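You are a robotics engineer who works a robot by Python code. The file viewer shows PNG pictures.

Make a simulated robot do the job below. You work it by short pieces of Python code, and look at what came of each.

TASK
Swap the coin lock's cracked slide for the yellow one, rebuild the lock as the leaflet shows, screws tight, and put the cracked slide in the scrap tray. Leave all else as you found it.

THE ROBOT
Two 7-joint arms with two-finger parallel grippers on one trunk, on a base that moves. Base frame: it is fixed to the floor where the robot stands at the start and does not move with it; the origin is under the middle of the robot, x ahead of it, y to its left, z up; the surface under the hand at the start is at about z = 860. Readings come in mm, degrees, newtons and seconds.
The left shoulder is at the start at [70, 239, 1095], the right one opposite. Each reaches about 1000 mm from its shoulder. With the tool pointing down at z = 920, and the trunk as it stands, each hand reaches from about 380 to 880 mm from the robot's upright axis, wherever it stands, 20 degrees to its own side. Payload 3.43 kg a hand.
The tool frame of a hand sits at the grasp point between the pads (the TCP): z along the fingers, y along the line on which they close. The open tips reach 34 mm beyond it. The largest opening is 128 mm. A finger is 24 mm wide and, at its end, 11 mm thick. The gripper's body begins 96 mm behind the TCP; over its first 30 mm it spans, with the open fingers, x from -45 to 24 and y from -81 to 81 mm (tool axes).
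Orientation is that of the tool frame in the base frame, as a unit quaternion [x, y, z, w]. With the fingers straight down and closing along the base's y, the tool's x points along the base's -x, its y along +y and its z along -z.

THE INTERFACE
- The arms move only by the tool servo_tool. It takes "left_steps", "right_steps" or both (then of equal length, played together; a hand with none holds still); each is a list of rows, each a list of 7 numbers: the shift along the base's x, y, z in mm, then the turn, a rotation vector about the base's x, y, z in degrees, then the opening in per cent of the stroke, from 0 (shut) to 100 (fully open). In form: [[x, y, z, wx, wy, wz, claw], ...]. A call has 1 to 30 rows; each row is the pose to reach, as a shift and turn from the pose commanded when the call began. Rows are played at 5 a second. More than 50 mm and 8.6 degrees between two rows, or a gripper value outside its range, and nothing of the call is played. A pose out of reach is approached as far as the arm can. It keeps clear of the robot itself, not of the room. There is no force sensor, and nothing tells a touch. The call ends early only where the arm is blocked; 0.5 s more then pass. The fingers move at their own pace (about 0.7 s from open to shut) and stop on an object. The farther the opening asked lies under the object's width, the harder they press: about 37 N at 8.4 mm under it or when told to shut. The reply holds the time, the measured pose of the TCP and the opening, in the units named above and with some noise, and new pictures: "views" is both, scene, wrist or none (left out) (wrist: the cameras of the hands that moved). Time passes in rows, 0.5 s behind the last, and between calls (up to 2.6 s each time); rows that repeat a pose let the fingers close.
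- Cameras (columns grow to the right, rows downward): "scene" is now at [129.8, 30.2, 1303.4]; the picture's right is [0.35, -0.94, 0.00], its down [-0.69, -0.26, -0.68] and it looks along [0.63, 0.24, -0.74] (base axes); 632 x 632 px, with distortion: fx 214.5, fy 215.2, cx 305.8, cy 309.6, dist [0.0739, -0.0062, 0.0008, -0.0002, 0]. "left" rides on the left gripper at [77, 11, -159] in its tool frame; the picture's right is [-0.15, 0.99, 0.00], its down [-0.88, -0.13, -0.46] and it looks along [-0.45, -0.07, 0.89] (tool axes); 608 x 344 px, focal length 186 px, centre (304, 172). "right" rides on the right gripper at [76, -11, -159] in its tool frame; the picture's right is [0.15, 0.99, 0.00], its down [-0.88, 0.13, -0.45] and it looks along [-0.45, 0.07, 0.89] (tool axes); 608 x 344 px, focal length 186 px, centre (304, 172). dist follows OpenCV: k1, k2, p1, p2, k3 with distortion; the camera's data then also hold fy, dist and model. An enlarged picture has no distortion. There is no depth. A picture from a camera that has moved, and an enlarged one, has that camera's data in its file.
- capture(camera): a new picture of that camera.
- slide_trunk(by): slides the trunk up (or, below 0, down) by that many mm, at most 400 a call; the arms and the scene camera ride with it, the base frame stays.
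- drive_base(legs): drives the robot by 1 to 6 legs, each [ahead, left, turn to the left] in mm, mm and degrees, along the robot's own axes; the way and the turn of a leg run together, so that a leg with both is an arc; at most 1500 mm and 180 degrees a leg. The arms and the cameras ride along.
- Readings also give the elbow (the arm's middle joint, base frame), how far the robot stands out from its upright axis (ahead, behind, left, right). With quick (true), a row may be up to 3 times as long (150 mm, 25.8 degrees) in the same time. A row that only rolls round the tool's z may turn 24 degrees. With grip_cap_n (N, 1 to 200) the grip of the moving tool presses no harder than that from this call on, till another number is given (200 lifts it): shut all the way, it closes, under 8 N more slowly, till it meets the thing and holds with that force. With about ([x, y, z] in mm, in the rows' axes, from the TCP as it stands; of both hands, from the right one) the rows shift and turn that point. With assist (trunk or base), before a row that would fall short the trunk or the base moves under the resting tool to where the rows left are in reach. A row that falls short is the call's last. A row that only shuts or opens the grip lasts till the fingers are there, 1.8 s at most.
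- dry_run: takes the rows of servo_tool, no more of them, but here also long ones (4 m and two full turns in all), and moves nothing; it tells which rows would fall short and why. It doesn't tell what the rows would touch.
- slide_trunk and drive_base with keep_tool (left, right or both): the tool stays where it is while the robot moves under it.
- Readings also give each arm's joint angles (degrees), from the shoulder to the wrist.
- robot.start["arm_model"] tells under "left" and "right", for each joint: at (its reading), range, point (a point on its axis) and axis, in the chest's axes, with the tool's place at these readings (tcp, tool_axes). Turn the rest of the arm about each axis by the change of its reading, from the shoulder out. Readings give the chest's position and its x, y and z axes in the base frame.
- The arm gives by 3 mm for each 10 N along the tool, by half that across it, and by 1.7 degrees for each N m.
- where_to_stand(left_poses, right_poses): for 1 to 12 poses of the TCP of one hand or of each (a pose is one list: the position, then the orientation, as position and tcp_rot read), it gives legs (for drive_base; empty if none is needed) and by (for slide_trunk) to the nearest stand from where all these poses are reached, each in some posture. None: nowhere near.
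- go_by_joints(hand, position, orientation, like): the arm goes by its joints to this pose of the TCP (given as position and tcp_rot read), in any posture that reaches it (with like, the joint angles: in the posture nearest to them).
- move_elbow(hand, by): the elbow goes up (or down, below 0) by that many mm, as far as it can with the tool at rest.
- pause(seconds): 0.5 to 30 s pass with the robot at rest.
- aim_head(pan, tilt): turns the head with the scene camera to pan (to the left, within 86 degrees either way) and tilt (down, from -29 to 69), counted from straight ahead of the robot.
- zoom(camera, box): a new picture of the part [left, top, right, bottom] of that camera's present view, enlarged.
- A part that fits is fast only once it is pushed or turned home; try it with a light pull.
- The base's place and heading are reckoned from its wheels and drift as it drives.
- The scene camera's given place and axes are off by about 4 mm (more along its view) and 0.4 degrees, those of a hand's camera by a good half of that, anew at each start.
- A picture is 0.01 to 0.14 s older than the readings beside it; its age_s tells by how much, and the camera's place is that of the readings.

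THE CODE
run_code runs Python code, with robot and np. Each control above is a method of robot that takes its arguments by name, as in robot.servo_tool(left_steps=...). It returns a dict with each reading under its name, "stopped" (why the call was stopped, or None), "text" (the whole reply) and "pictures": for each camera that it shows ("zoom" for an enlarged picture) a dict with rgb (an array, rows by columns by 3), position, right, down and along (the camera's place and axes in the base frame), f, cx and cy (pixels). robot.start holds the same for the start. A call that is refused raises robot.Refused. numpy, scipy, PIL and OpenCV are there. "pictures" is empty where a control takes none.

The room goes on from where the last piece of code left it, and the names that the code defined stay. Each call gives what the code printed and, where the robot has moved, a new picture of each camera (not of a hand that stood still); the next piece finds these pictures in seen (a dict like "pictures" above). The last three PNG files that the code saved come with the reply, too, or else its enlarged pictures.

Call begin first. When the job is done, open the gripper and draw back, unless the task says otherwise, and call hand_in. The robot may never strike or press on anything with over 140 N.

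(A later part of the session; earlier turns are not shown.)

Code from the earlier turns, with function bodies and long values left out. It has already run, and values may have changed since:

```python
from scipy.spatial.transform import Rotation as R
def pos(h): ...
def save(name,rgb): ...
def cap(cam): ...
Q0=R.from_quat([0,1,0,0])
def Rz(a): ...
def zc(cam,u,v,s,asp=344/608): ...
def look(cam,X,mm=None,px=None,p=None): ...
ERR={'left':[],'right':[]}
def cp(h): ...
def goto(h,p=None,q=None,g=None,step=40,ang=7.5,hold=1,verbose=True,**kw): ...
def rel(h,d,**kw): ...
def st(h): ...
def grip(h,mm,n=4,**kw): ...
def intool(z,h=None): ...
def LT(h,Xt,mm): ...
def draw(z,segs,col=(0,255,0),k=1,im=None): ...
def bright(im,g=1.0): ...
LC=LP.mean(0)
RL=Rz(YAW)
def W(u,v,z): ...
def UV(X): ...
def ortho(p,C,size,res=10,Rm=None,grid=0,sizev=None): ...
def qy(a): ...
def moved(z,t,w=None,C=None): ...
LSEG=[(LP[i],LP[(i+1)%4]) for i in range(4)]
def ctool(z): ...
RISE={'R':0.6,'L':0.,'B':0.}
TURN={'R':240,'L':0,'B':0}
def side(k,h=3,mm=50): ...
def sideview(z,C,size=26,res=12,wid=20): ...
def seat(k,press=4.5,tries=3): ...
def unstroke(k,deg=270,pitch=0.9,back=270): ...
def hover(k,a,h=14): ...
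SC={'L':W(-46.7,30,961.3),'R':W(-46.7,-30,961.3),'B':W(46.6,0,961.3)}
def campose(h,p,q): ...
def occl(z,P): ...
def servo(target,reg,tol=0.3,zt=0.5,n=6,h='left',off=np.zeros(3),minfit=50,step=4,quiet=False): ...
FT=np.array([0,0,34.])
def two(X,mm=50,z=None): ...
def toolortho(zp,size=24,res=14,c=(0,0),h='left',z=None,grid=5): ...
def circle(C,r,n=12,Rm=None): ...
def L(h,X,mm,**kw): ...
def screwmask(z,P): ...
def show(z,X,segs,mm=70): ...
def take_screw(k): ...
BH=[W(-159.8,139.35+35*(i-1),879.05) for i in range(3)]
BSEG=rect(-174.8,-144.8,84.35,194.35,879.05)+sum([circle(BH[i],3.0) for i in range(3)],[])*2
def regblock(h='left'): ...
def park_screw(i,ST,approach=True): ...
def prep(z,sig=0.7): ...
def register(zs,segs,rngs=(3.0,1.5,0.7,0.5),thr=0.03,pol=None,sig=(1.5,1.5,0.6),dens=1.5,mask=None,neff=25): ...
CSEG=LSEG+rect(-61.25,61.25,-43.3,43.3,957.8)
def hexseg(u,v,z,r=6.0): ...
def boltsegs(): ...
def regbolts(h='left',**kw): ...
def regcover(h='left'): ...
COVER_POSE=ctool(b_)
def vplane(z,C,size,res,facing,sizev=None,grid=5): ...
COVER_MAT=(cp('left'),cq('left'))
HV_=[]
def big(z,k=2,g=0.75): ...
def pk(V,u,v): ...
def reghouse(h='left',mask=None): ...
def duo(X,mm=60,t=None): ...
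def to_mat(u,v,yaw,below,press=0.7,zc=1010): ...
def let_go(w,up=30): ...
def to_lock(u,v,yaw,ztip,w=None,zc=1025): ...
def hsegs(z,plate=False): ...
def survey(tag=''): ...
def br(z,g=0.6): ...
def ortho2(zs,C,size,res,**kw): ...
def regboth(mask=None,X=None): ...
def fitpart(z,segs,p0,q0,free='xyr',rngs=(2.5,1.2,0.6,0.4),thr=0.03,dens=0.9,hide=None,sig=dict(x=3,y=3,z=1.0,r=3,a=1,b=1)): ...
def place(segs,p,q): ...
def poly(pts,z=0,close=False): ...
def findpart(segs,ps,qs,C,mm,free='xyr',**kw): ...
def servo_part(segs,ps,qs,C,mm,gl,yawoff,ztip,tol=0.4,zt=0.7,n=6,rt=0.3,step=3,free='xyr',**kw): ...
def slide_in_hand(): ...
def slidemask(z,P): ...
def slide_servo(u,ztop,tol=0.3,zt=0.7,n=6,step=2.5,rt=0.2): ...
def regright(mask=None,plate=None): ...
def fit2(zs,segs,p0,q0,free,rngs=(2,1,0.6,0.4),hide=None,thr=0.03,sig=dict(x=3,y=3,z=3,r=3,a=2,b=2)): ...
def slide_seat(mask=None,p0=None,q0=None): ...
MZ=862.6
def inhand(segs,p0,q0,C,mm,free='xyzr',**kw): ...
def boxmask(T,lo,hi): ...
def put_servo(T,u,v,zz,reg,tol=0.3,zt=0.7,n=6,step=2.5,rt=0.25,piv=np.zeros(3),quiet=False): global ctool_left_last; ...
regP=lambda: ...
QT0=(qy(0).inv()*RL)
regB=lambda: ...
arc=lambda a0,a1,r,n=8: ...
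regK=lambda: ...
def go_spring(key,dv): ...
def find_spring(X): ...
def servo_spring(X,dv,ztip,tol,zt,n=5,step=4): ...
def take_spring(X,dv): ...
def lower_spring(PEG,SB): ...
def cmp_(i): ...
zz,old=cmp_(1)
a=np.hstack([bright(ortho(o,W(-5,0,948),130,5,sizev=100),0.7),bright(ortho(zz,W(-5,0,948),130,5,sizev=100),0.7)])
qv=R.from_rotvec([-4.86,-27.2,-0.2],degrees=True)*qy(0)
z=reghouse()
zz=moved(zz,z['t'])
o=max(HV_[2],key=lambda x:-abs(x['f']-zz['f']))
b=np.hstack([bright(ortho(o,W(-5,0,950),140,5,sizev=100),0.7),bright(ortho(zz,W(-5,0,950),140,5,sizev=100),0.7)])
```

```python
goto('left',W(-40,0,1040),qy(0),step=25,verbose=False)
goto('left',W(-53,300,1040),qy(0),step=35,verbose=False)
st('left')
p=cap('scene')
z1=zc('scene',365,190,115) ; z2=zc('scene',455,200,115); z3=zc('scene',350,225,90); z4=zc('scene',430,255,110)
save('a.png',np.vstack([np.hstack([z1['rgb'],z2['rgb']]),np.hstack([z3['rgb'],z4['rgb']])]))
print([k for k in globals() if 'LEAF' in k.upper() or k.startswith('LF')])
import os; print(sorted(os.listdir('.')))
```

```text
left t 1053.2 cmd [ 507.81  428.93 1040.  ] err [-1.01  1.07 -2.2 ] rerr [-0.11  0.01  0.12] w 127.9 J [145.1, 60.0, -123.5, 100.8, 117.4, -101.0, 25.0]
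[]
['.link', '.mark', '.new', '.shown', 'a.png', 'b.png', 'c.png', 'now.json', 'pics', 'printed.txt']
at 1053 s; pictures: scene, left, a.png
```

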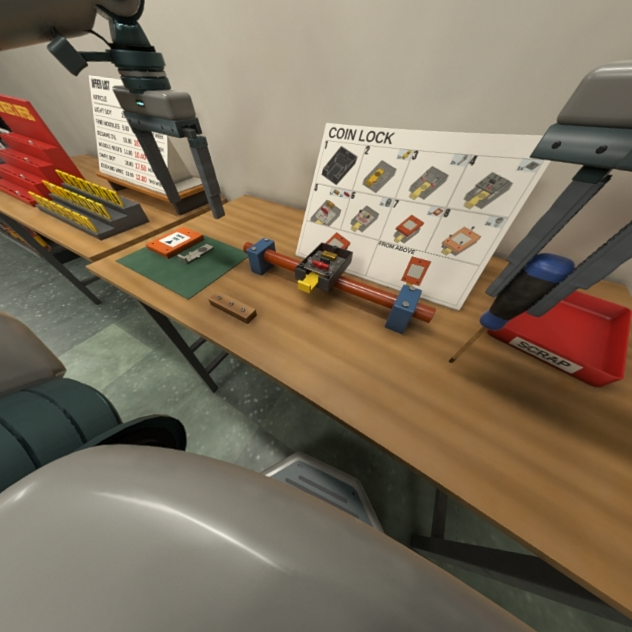

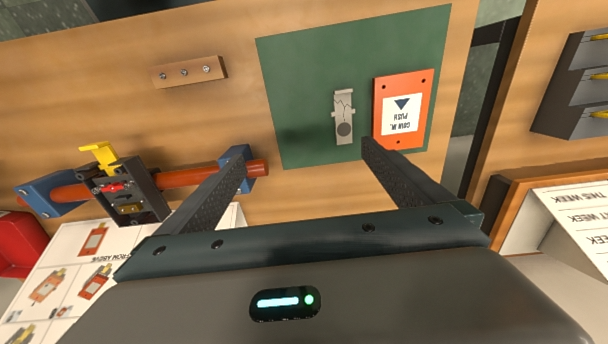

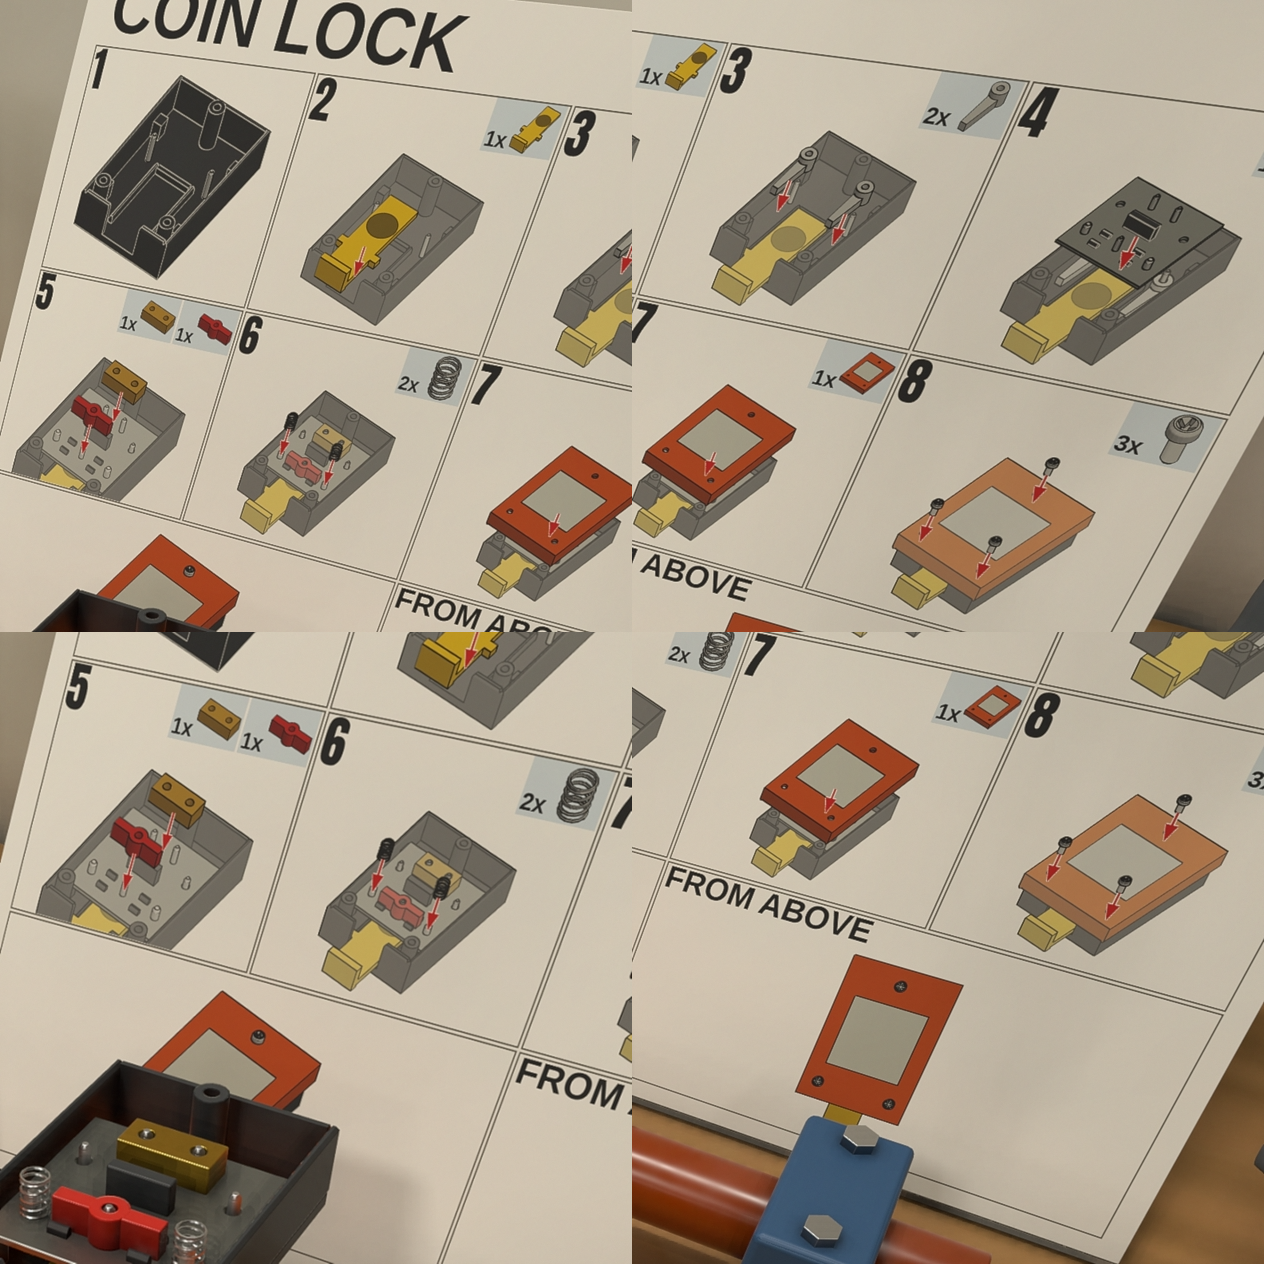

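```python
print(COVER_MAT[0],UV(COVER_MAT[0]),(COVER_MAT[1]*qy(0).inv()).as_rotvec(degrees=True)); print(UV(COVER_POSE[0]))
print('LC',UV(LC)); 
for a,b in CSEG: print(UV(a),UV(b))
print(len(LSEG),{k:UV(v) for k,v in SC.items()})
goto('left',COVER_MAT[0]+[0,0,60],qy(0),g=104/1.28,step=30)
save('a.png',big(L('left',COVER_MAT[0]*[1,1,0]+[0,0,879],260),2))
```

```text
[538.36 591.08 899.8 ] [-53.  465.  899.8] [0. 0. 0.]
[ -0.01  -0.51 980.63]
LC [  0.    0.  957.9]
[-30.06 -30.06 957.9 ] [ 30.06 -30.08 957.9 ]
[ 30.06 -30.08 957.9 ] [ 30.06  30.07 957.9 ]
[ 30.06  30.07 957.9 ] [-30.06  30.06 957.9 ]
[-30.06  30.06 957.9 ] [-30.06 -30.06 957.9 ]
[-61.25 -43.3  957.8 ] [ 61.25 -43.3  957.8 ]
[ 61.25 -43.3  957.8 ] [ 61.25  43.3  957.8 ]
[ 61.25  43.3  957.8 ] [-61.25  43.3  957.8 ]
[-61.25  43.3  957.8 ] [-61.25 -43.3  957.8 ]
4 {'L': array([-46.7,  30. , 961.3]), 'R': array([-46.7, -30. , 961.3]), 'B': array([ 46.6,   0. , 961.3])}
left t 1055.2 cmd [538.36 591.08 959.8 ] err [-1.76 -1.88  0.2 ] rerr [ 0.11 -0.01 -0.11] w 104.0 J [138.3, 68.7, -127.4, 85.5, 105.0, -99.5, 1.7]
at 1055 s; pictures: scene, left, a.png
```

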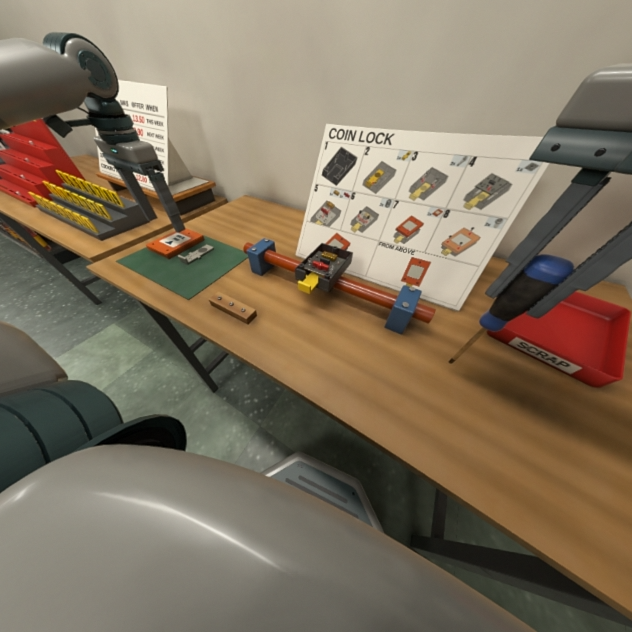

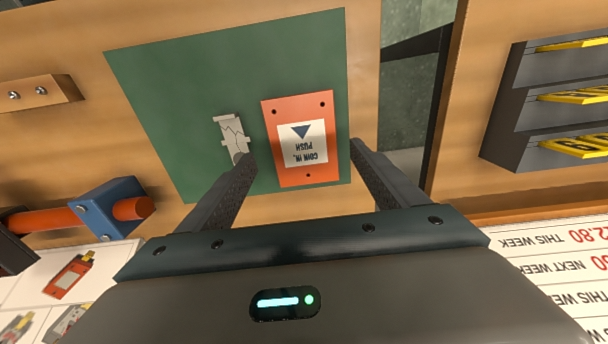

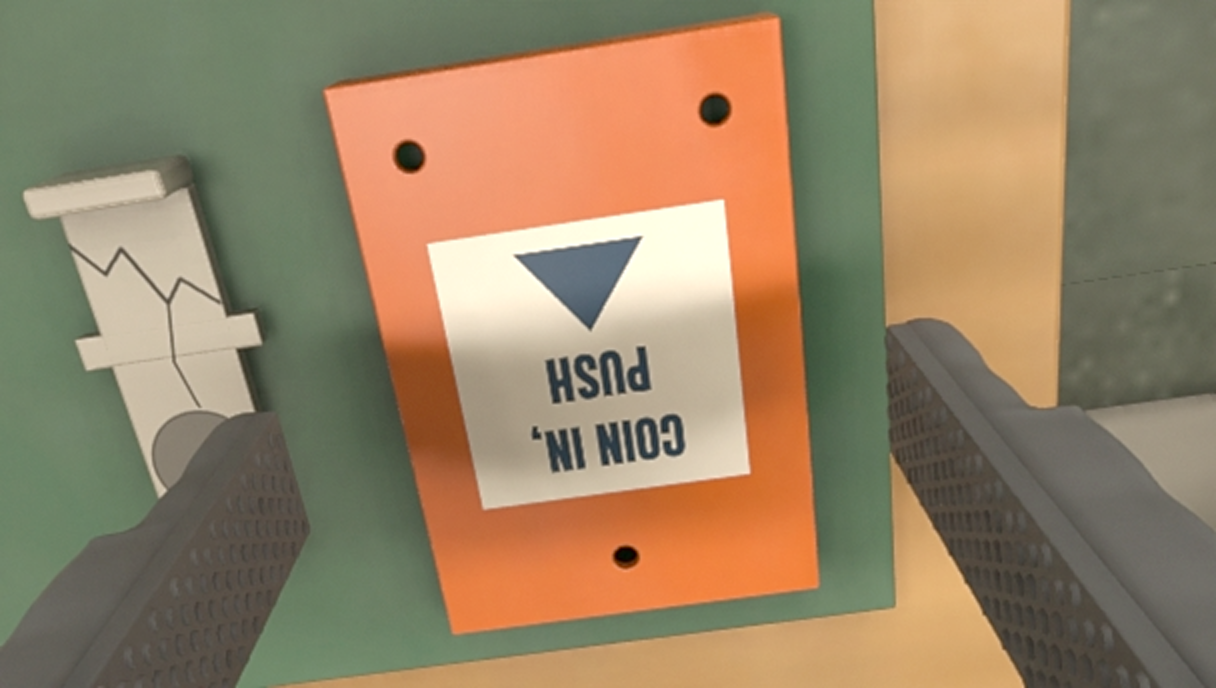

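```python
COV=[(UV(a)-[0,0,957.8],UV(b)-[0,0,957.8]) for a,b in CSEG]
ps=W(-53,465,MZ+16.2); qs=RL
z,ps,qs,info=findpart(COV,ps,qs,np.zeros(3),270,'xyzr',rngs=(5,2.5,1.2,0.6,0.4)); print(UV(ps),(qs*RL.inv()).as_rotvec(degrees=True),info)
goto('left',ps+[0,0,34+12],qs*Q0,step=20,verbose=False)
z,ps,qs=servo_part(COV,ps,qs,np.zeros(3),280,(0,0),0,ps[2]+8,tol=1.0,zt=1.5,rt=0.4,free='xyzr',n=3)
print(UV(ps))
z,ps,qs=servo_part(COV,ps,qs,np.zeros(3),280,(0,0),0,ps[2]-11,tol=0.6,zt=0.8,rt=0.3,free='xyzr',n=4,step=6)
print(UV(ps))
save('a.png',draw(br(z,0.8),place(COV,ps,qs),k=2))
st('left')
```

```text
[-50.75 464.13 880.93] [ 0.    0.   -0.05] {'x': {'x': 2.05, 'y': -1.27, 'z': 2.13, 'r': -0.05}, 'fit': (720, 728, 0.056)}
  part err [-0.82 -1.86  4.09] rot [-0.1  -0.01  0.05] (704, 728, 0.054)
  part err [-0.05  0.22 -0.44] rot [-0.15 -0.04  0.  ] (721, 728, 0.051)
[-50.87 464.85 880.4 ]
  part err [-0.04  0.24 19.09] rot [-0.15 -0.04  0.  ] (722, 728, 0.051)
  part err [0.81 0.11 0.33] rot [-0.17  0.02  0.03] (714, 728, 0.044)
  part err [-0.05  0.18 -0.05] rot [-0.17  0.06  0.02] (719, 728, 0.05)
[-50.55 464.68 880.69]
left t 1058.4 cmd [540.95 591.26 903.76] err [-0.45 -1.26 -0.46] rerr [ 0.11 -0.01  0.06] w 104.0 J [131.6, 71.4, -125.3, 88.4, 101.9, -94.8, 2.9]
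at 1058 s; pictures: scene, left, a.png
```

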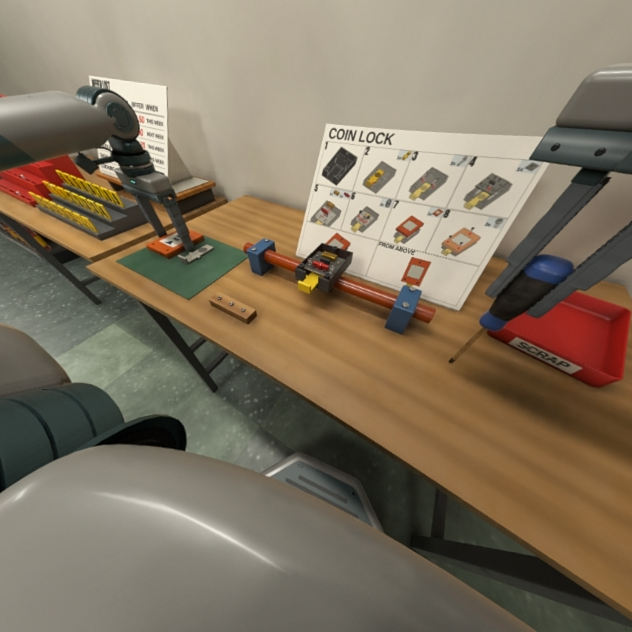

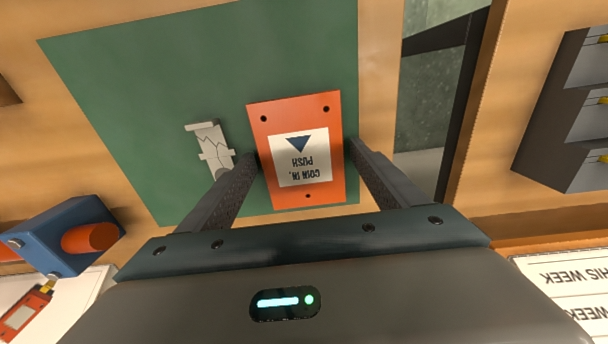

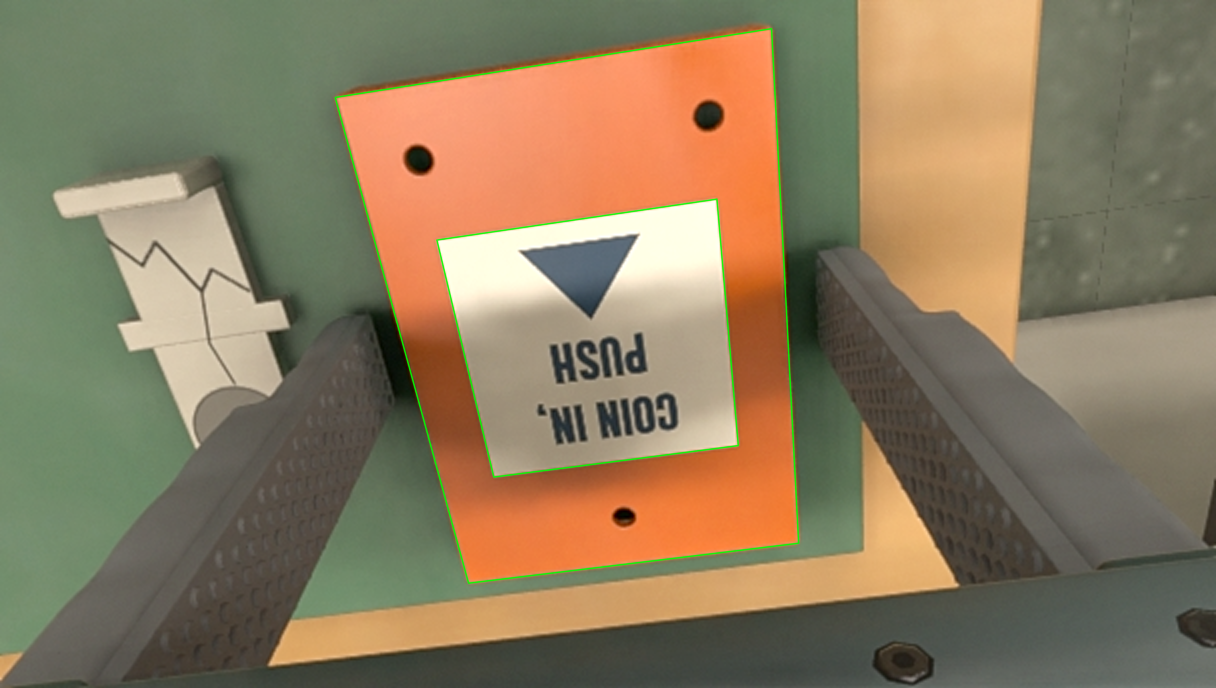

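```python
grip('left',0,n=8,grip_cap_n=20); st('left')
rel('left',[0,0,8],step=2,verbose=False); rel('left',[0,0,40],step=8,verbose=False)
print(QT0.as_matrix())
zt,pt,qt=inhand(COV,[0,0,23],QT0,[0,0,23],280,free='xyzrab')
TC=(pt,qt)
save('a.png',draw(br(zt,0.8),place(COV,pt,qt),k=2)); st('left')
```

```text
left t 1061.0 cmd [540.95 591.26 903.76] err [-0.65 -1.76 -0.56] rerr [0.01 0.11 0.06] w 86.6 J [131.4, 71.3, -125.2, 88.3, 102.0, -94.9, 2.9]
[[-1. -0.  0.]
 [ 0.  1. -0.]
 [ 0.  0. -1.]]
in hand [-0.69 -0.11 22.84] [-0.06  0.05 -0.03] {'x': {'x': -0.69, 'y': -0.11, 'z': -0.16, 'r': -0.03, 'a': -0.06, 'b': 0.05}, 'fit': (653, 665, 0.03)}
left t 1064.0 cmd [540.95 591.26 951.76] err [-0.35 -1.16 -0.06] rerr [-0.1   0.12  0.06] w 86.6 J [134.6, 69.4, -123.7, 85.3, 103.7, -99.8, 1.9]
at 1064 s; pictures: scene, left, a.png
```

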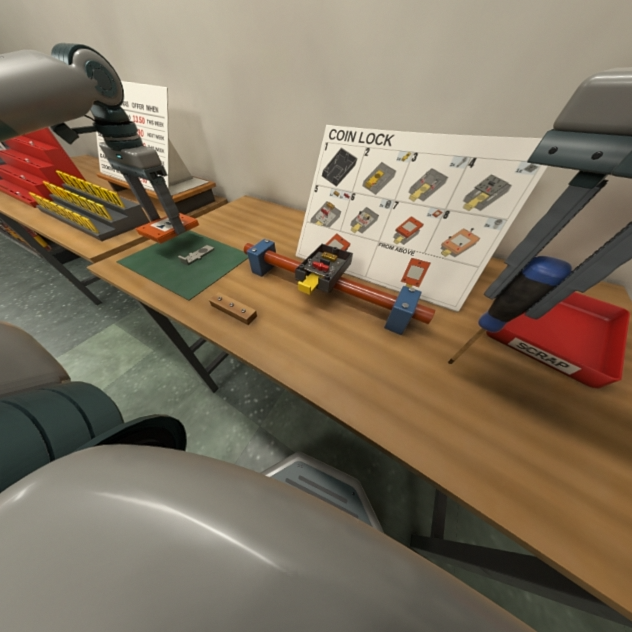

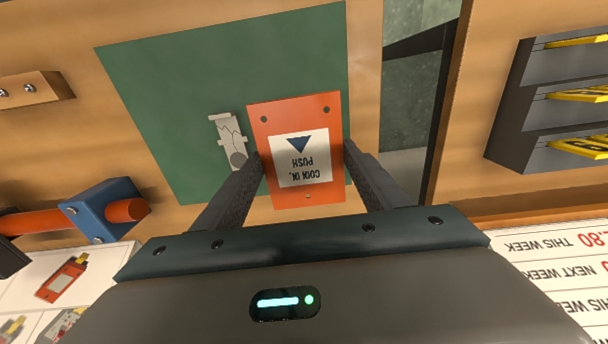

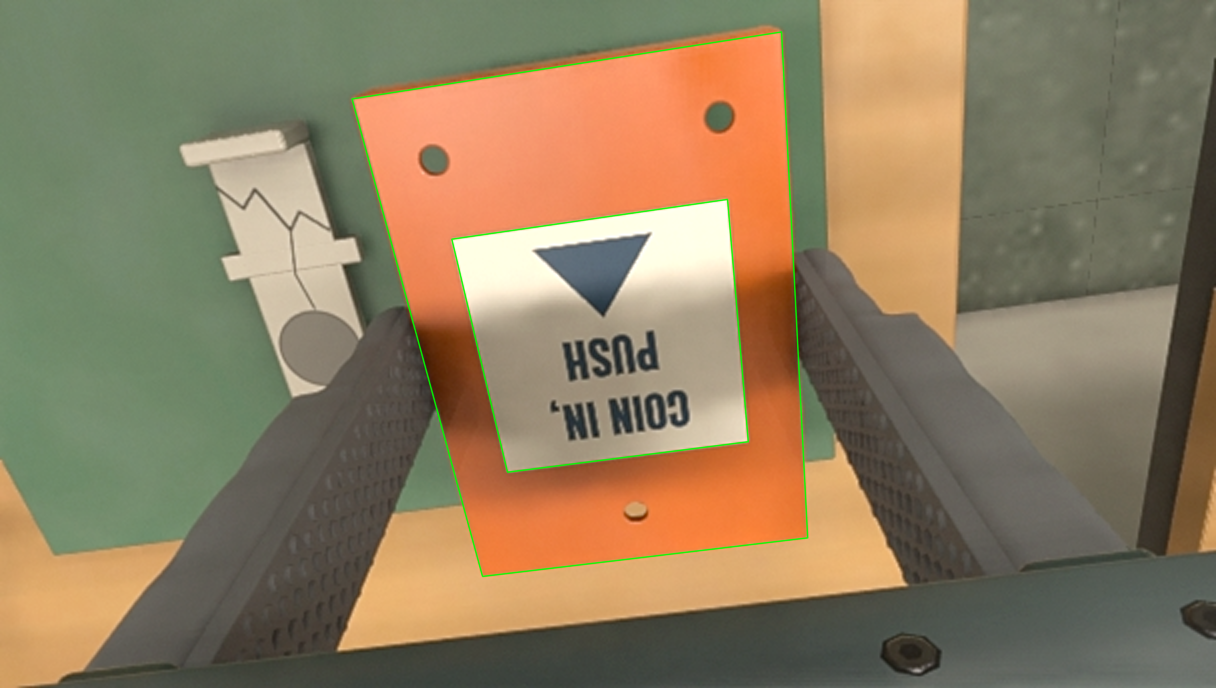

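```python
goto('left',[*cp('left')[:2],1030],step=20,verbose=False)
goto('left',W(0,0,1030),qy(0),step=30,verbose=False)
goto('left',W(0,0,957.8+22.84+25),step=10,verbose=False)
z=put_servo(TC,0,0,957.8+22,regbolts,tol=0.5,zt=1.2)
z=put_servo(TC,0,0,957.8+12,regbolts,tol=0.35,zt=0.8)
zr=regright(mask=boxmask(TC,(-62,-44,-17),(62,44,1))); print(zr['fit'],zr['t'])
p,q=ctool(z); pc=p+q.apply(TC[0]); qc=q*TC[1]
p2,q2,info=fitpart(zr,COV,pc,qc,'xy'); print('right cam cover',UV(p2),info)
save('a.png',draw(br(zr,0.8),place(COV,pc,qc)+hsegs(zr),k=2))
save('b.png',look('scene',W(0,0,950),170)['rgb'])
```

```text
put err [-1.11 -0.41  2.91] rot [-0.05  0.17 -0.09] (152, 168, 0.069)
  put err [ 0.35  0.36 -0.44] rot [-0.11  0.25 -0.14] (139, 168, 0.119)
  put err [0.35 0.36 9.56] rot [-0.11  0.25 -0.14] (136, 168, 0.12)
  put err [ 0.16 -0.81 -0.4 ] rot [-0.05  0.26  0.03] (104, 168, 0.14)
  put err [ 0.71  0.02 -0.41] rot [-0.11  0.17 -0.02] (115, 168, 0.129)
  put err [-0.57  0.06 -0.48] rot [-0.1   0.16  0.03] (99, 168, 0.126)
  put err [-0.09 -0.03 -0.27] rot [-0.08  0.14 -0.04] (148, 168, 0.066)
(33, 108, 0.26) [ 0.15  0.09 -1.06]
right cam cover [  0.28  -1.96 969.53] {'x': {'x': 0.01, 'y': -1.97}, 'fit': (280, 728, 0.186)}
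at 1075 s; pictures: scene, left, a.png, b.png
```

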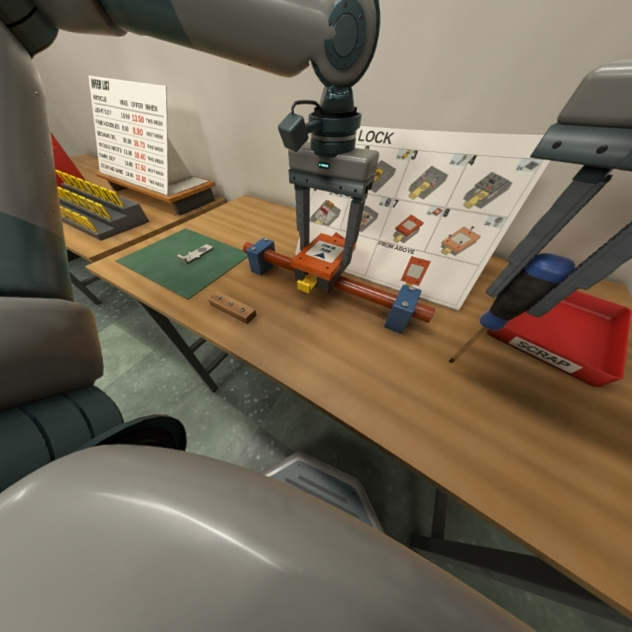

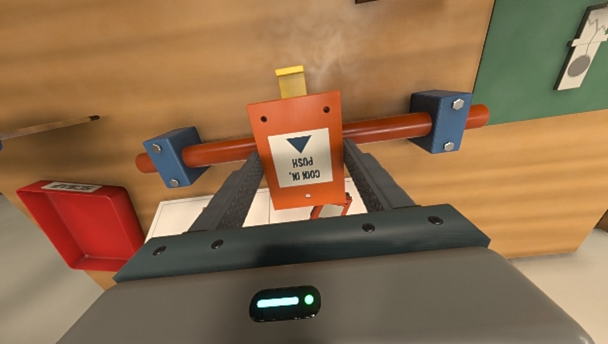

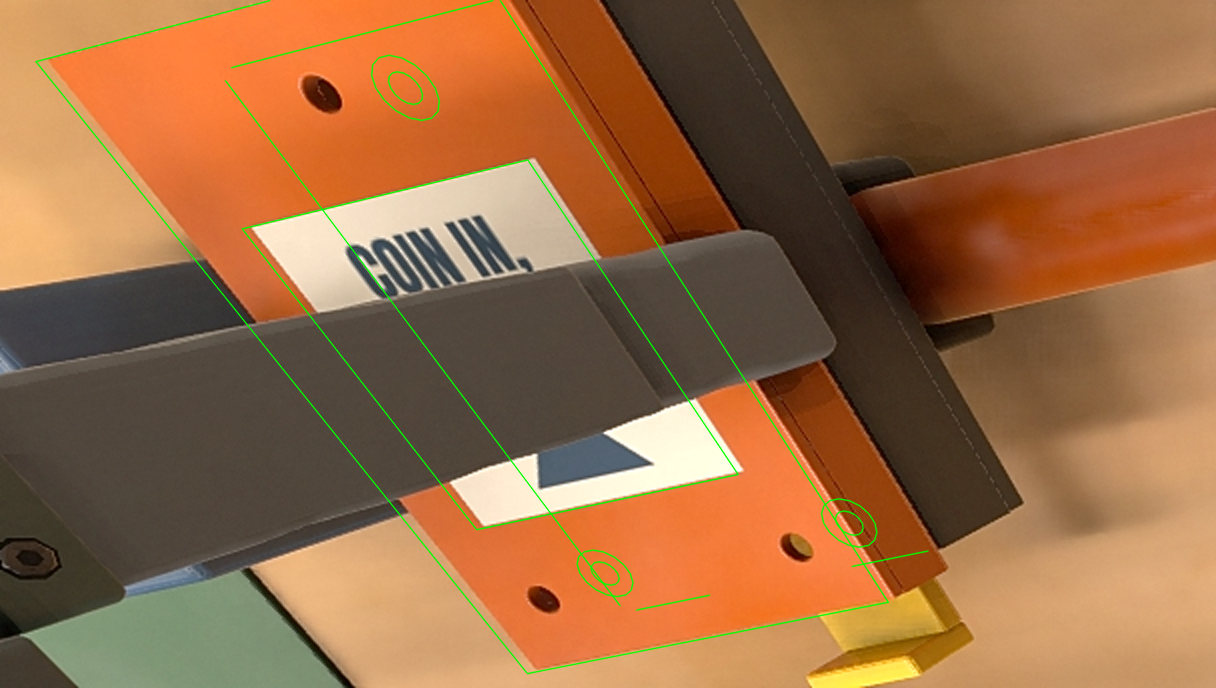

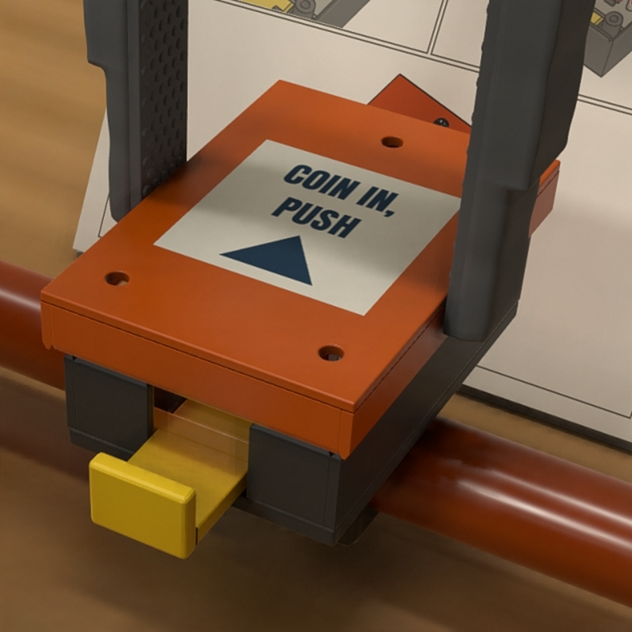

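```python
def covstate():
    z=regbolts(); p,q=ctool(z)
    zt=intool(LT('left',[0,0,23],280)); pt,qt,info=fitpart(zt,COV,TC[0],TC[1],'xyzrab')
    c=p+q.apply(pt); w=RL.inv().apply(((q*qt)*RL.inv()).as_rotvec(degrees=True))
    print('cover',UV(c),'rot',w,'slip',info['x'],z['fit'],'cmdz',cp('left')[2]-22.84,'err',pos('left')-cp('left'))
    return UV(c)
for dz in (-2.5,-2,-2,-2):
    c=covstate()
    rel('left',[*RL.apply([-c[0]*.5,-c[1]*.5,0])[:2],dz],step=1,verbose=False)
c=covstate()
save('b.png',look('scene',W(0,0,950),170)['rgb'])
```

```text
cover [  0.1   -0.07 969.36] rot [ 0.12  0.08 -0.04] slip {'x': -0.19, 'y': -0.04, 'z': 0.18, 'r': 0.0, 'a': 0.2, 'b': -0.06} (148, 168, 0.066) cmdz 970.3275800489245 err [-1.08 -1.09 -0.77]
cover [  1.16   0.89 966.27] rot [0.06 0.14 0.  ] slip {'x': -0.18, 'y': -0.05, 'z': 0.16, 'r': 0.01, 'a': 0.23, 'b': -0.06} (108, 168, 0.147) cmdz 967.8275800489245 err [-0.74  0.26 -0.87]
cover [  0.05  -0.52 964.44] rot [ 0.11  0.14 -0.04] slip {'x': -0.17, 'y': -0.04, 'z': 0.13, 'r': 0.01, 'a': 0.2, 'b': -0.03} (124, 168, 0.137) cmdz 965.8275800489245 err [-0.88 -0.61 -1.57]
cover [ -0.27  -0.31 963.34] rot [ 0.15  0.14 -0.02] slip {'x': -0.17, 'y': -0.04, 'z': 0.13, 'r': 0.01, 'a': 0.2, 'b': -0.02} (131, 168, 0.102) cmdz 963.8275800489245 err [-1.71  0.03  0.23]
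cover [  0.35   0.41 961.27] rot [ 0.1   0.22 -0.03] slip {'x': -0.17, 'y': -0.04, 'z': 0.13, 'r': 0.01, 'a': 0.2, 'b': -0.02} (141, 168, 0.086) cmdz 961.8275800489245 err [-0.77  0.7   0.23]
at 1079 s; pictures: scene, left, b.png
```

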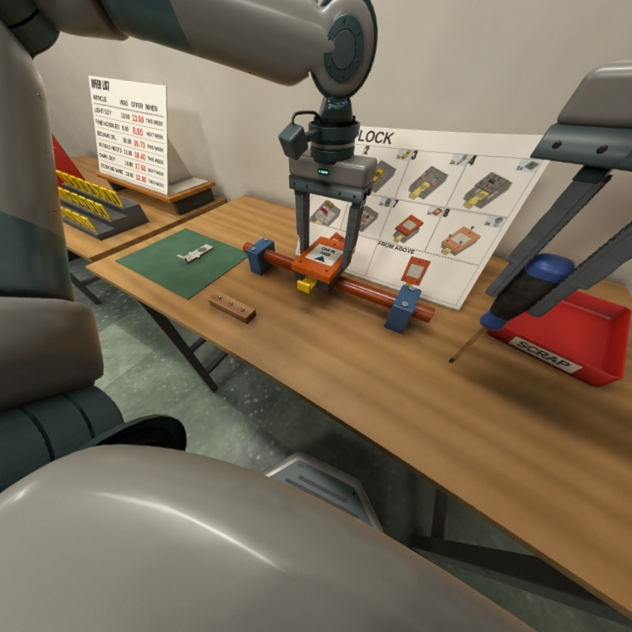

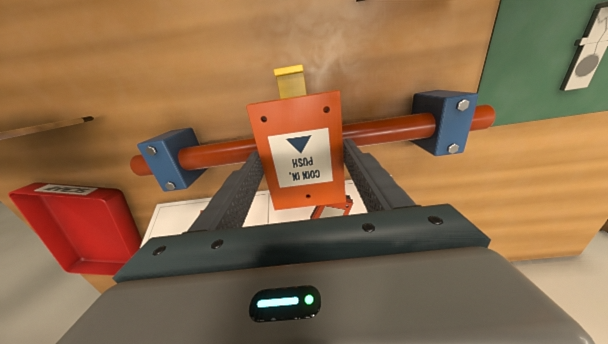

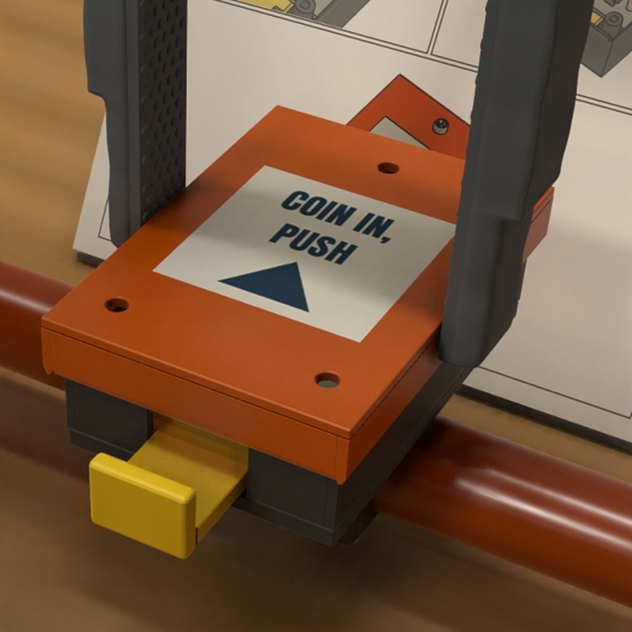

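```python
for dz in (-2,-1.5,-1.2):
    rel('left',[*RL.apply([-c[0]*.5,-c[1]*.5,0])[:2],dz],step=1,verbose=False)
    c=covstate()
save('b.png',look('scene',W(0,0,950),170)['rgb'])
```

```text
cover [  0.53  -0.13 959.04] rot [ 0.12  0.15 -0.01] slip {'x': -0.17, 'y': -0.04, 'z': 0.12, 'r': 0.02, 'a': 0.18, 'b': -0.0} (134, 168, 0.098) cmdz 959.8275800489245 err [-0.56 -0.93 -0.57]
cover [ -0.21   0.29 957.89] rot [ 0.11  0.11 -0.1 ] slip {'x': -0.16, 'y': -0.04, 'z': 0.11, 'r': 0.01, 'a': 0.18, 'b': -0.01} (155, 168, 0.082) cmdz 958.3275800489245 err [-0.21 -0.24 -0.27]
cover [ -0.23   0.47 957.88] rot [ 0.16  0.09 -0.08] slip {'x': -0.16, 'y': -0.04, 'z': 0.1, 'r': 0.02, 'a': 0.18, 'b': -0.02} (156, 168, 0.092) cmdz 957.1275800489244 err [-0.29  0.12  0.93]
at 1081 s; pictures: scene, left, b.png
```

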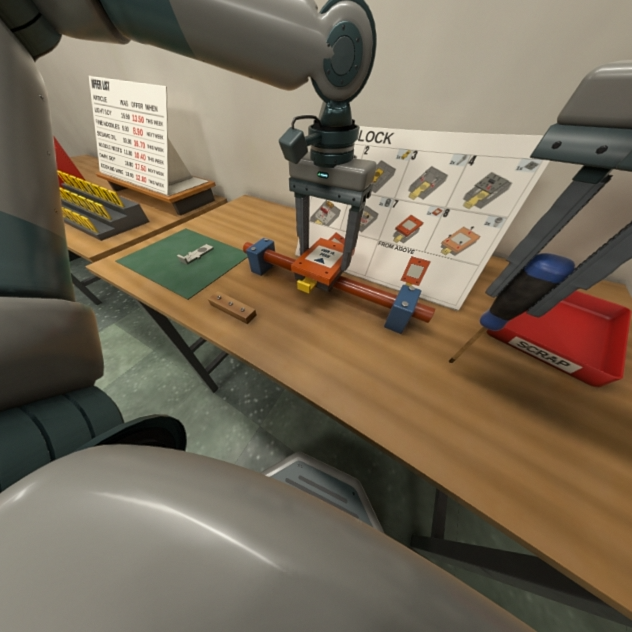

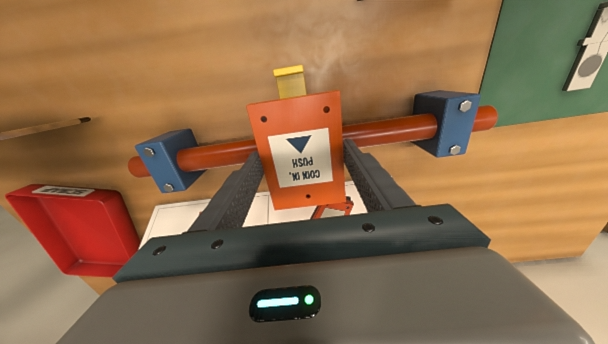

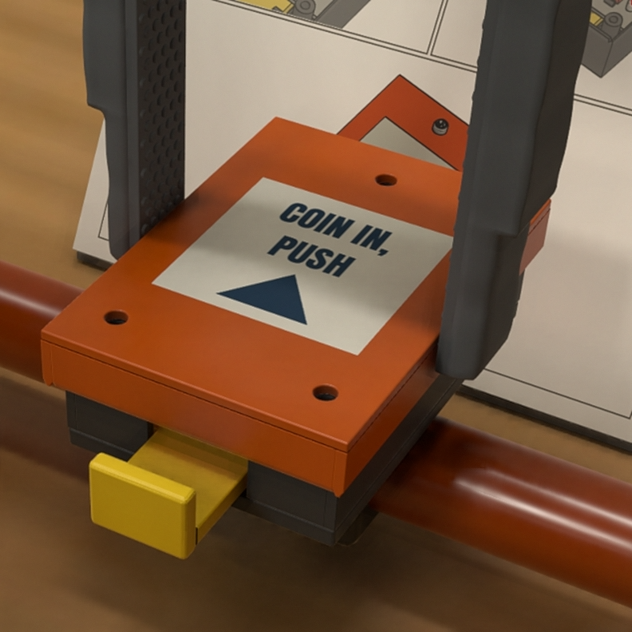

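```python
rel('left',[*RL.apply([0.2,-0.45,0])[:2],0.5],step=1,verbose=False); c=covstate()
if np.hypot(c[0],c[1])>0.3:
    rel('left',[*RL.apply([-c[0]*.8,-c[1]*.8,0])[:2],0],step=1,verbose=False); c=covstate()
let_go(104,up=35)
def covworld():
    z=regbolts(); zz=moved(L('left',LC,250),z['t']); p,q,info=fitpart(zz,COV,W(0,0,957.8),RL,'xyzrab'); print('cover at',UV(p),info); return p,q
covworld()
goto('left',W(25,-10,1020),qy(0),step=20,verbose=False)
covworld()
z=regcover(); ims=[]
for k in 'LRB':
    zz=moved(L('left',SC[k],40),z['t']); ims.append(bright(ortho(zz,[*SC[k][:2],957.8],14,24,grid=0),0.6))
save('a.png',np.hstack(ims))
```

```text
cover [ -0.13   0.25 957.87] rot [ 0.16  0.09 -0.08] slip {'x': -0.16, 'y': -0.04, 'z': 0.1, 'r': 0.02, 'a': 0.18, 'b': -0.02} (160, 168, 0.09) cmdz 957.6275800489244 err [-0.3   0.4   0.43]
cover at [  0.07  -0.05 957.83] {'x': {'x': 0.06, 'y': -0.06, 'z': 0.03, 'r': -0.12, 'a': 0.13, 'b': 0.07}, 'fit': (649, 728, 0.037)}
cover at [  0.2    0.19 957.56] {'x': {'x': 0.23, 'y': 0.15, 'z': -0.24, 'r': -0.07, 'a': 0.14, 'b': -0.29}, 'fit': (611, 728, 0.063)}
at 1086 s; pictures: scene, left, a.png
```

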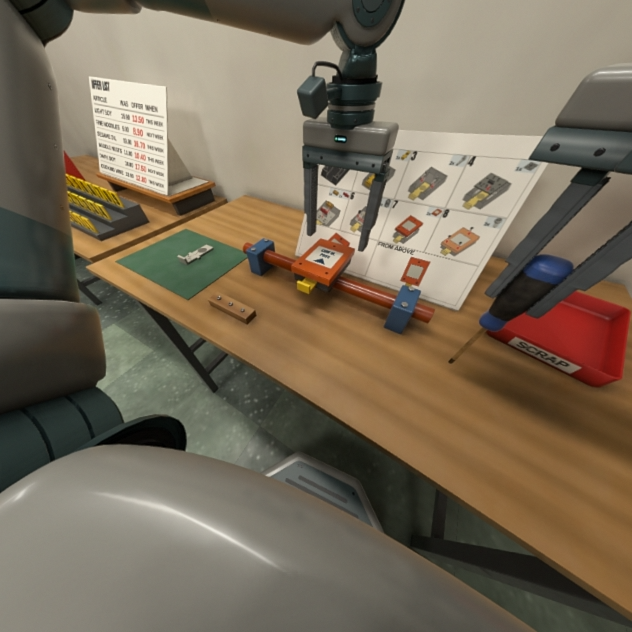

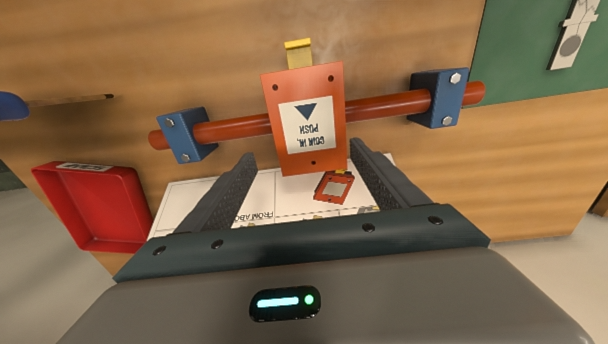

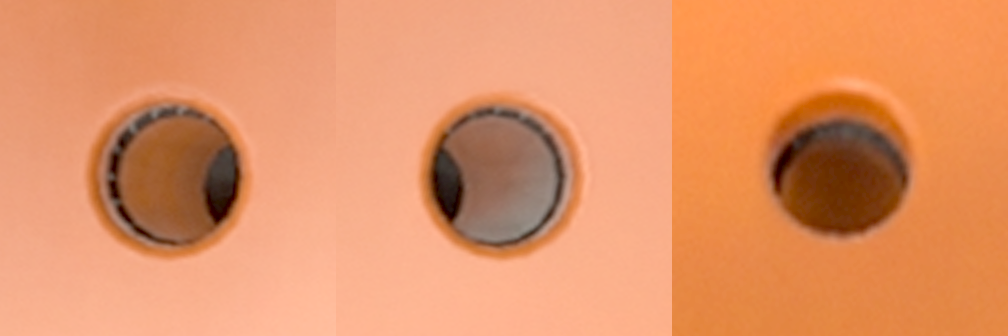

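```python
print([UV(b) for b in BH], TURN, RISE)
goto('left',[*cp('left')[:2],1045],g=20/1.28,verbose=False)
goto('left',BH[0]+[0,0,34+130],qy(-90),verbose=False); st('left')
goto('left',BH[0]+[0,0,34+24],verbose=False); st('left')
z=regblock(); print(z['fit'],z['t'])
save('a.png',draw(br(z,0.8),BSEG,k=2))
```

```text
[array([-159.8 ,  104.35,  879.05]), array([-159.8 ,  139.35,  879.05]), array([-159.8 ,  174.35,  879.05])] {'R': 1860, 'L': 1860, 'B': 1740} {'R': 3.2, 'L': 3.2333333333333334, 'B': 3.191666666666667}
left t 1091.2 cmd [ 366.63  256.44 1043.05] err [-0.53  0.16  1.15] rerr [-0.22  0.26 -0.2 ] w 19.3 J [133.2, 55.0, -91.0, 128.8, 131.4, -100.2, -23.3]
left t 1092.2 cmd [366.63 256.44 937.05] err [-2.13 -0.84 -0.55] rerr [-0.22  0.26 -0.2 ] w 19.3 J [123.8, 57.8, -95.9, 140.0, 119.0, -90.9, -19.3]
(130, 180, 0.056) [0.22 0.3  0.  ]
at 1092 s; pictures: scene, left, a.png
```

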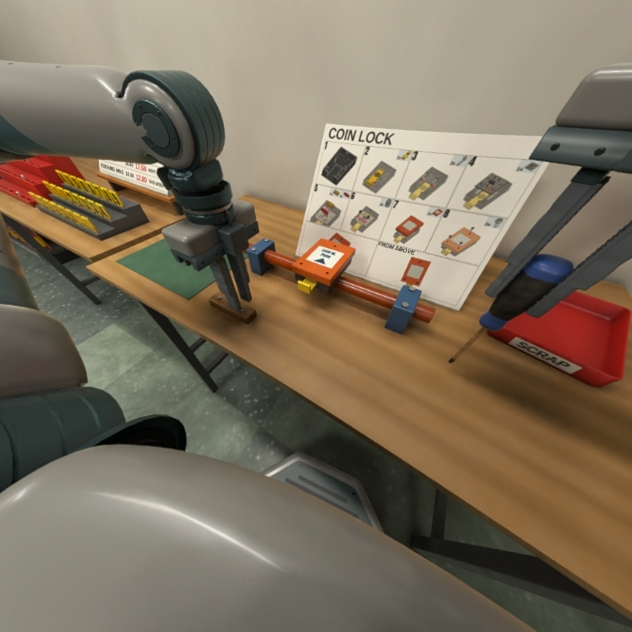

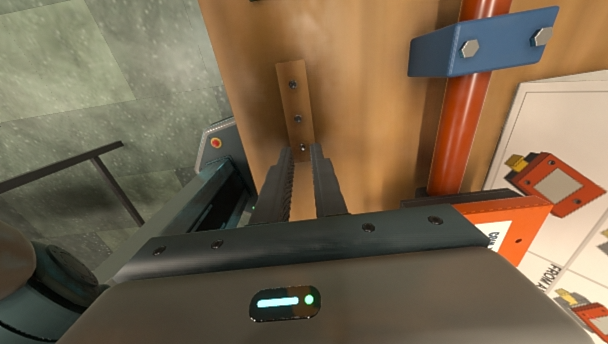

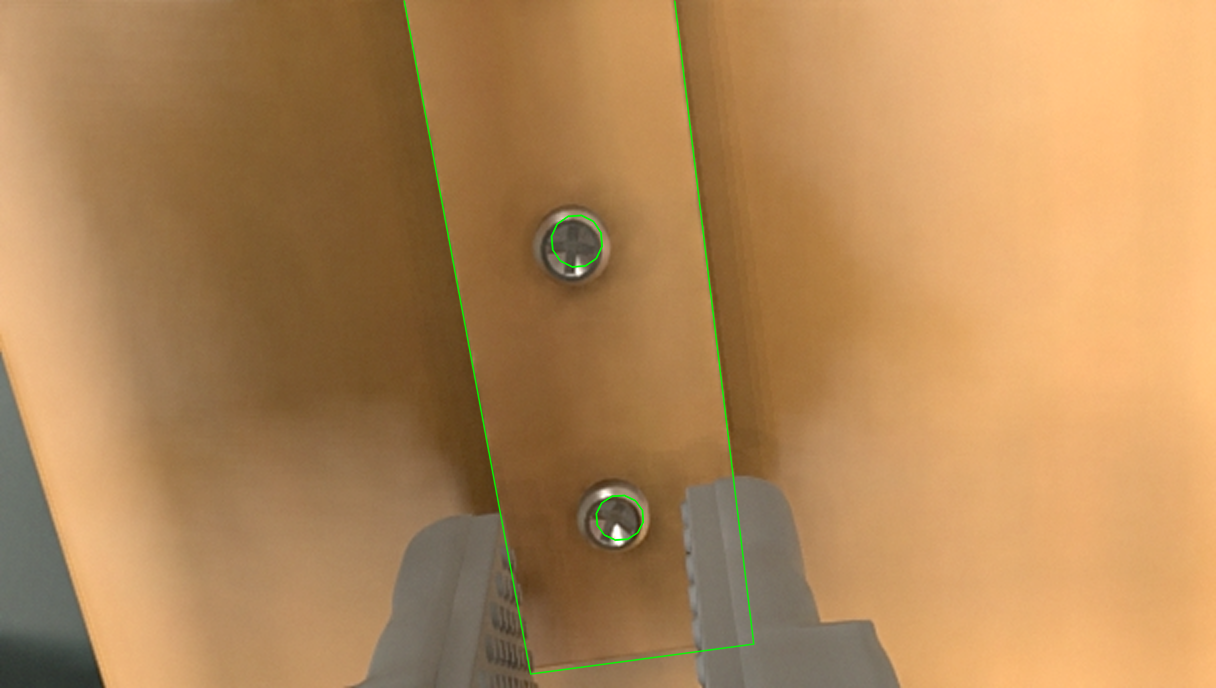

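```python
def headfind(i,z):
    zz=moved(L('left',BH[i]+[0,0,3],45),z['t']); return bright(ortho(zz,BH[i]+[0,0,3.0],16,20,RL*Rz(-90),grid=4),0.8)
def take_block(i):
    z=servo(BH[i]+[0,0,8],regblock,off=FT,tol=0.6,zt=1.2,quiet=True,minfit=25)
    if not z['ok']: return None
    im0=headfind(i,z)
    z=servo(BH[i]+[0,0,1.5],regblock,off=FT,tol=0.45,zt=1.0,quiet=True,minfit=25,step=2)
    if not z['ok']: return None
    for k in range(4): robot.pause(0.5) if False else None
    e=np.mean(ERR['left'][-3:],0); print('mean err',e[:3],'tips z cmd',cp('left')[2]-34)
    goto('left',[*cp('left')[:2],879.05+34+0.1-e[2]],step=1,verbose=False)
    grip('left',0,n=7,grip_cap_n=15); st('left')
    rel('left',[0,0,6],step=1.5,verbose=False); rel('left',[0,0,6],step=2,verbose=False); rel('left',[0,0,20],step=5,verbose=False); st('left')
    zt=br(intool(LT('left',[0,0,36],70)),0.8)
    return np.hstack([im0,toolortho(30.1,16,20,z=zt,grid=4),toolortho(44.1,16,20,z=zt,grid=4)])
im=take_block(0); save('a.png',im)
save('b.png',look('scene',cp('left')+[0,0,-38],60)['rgb'])
```

```text
servo err [-0.02 -0.8   0.08] (128, 144, 0.024) [ 0.11 -0.84 -0.01]
  servo ok [-0.26 -0.32  0.15] (121, 144, 0.049) [ 0.01  1.23 -0.01]
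mean err [-0.29 -0.89 -0.28] tips z cmd 880.569597198977
left t 1100.9 cmd [366.88 257.36 913.43] err [-0.88 -1.06  0.57] rerr [-0.23  0.1  -0.2 ] w 7.8 J [122.1, 58.2, -98.1, 141.6, 115.5, -88.8, -18.9]
left t 1104.2 cmd [366.88 257.36 945.43] err [-0.38  0.04 -1.33] rerr [-0.31  0.19 -0.04] w 7.8 J [124.8, 57.8, -95.7, 139.2, 120.1, -91.5, -19.9]
at 1104 s; pictures: scene, left, a.png, b.png
```

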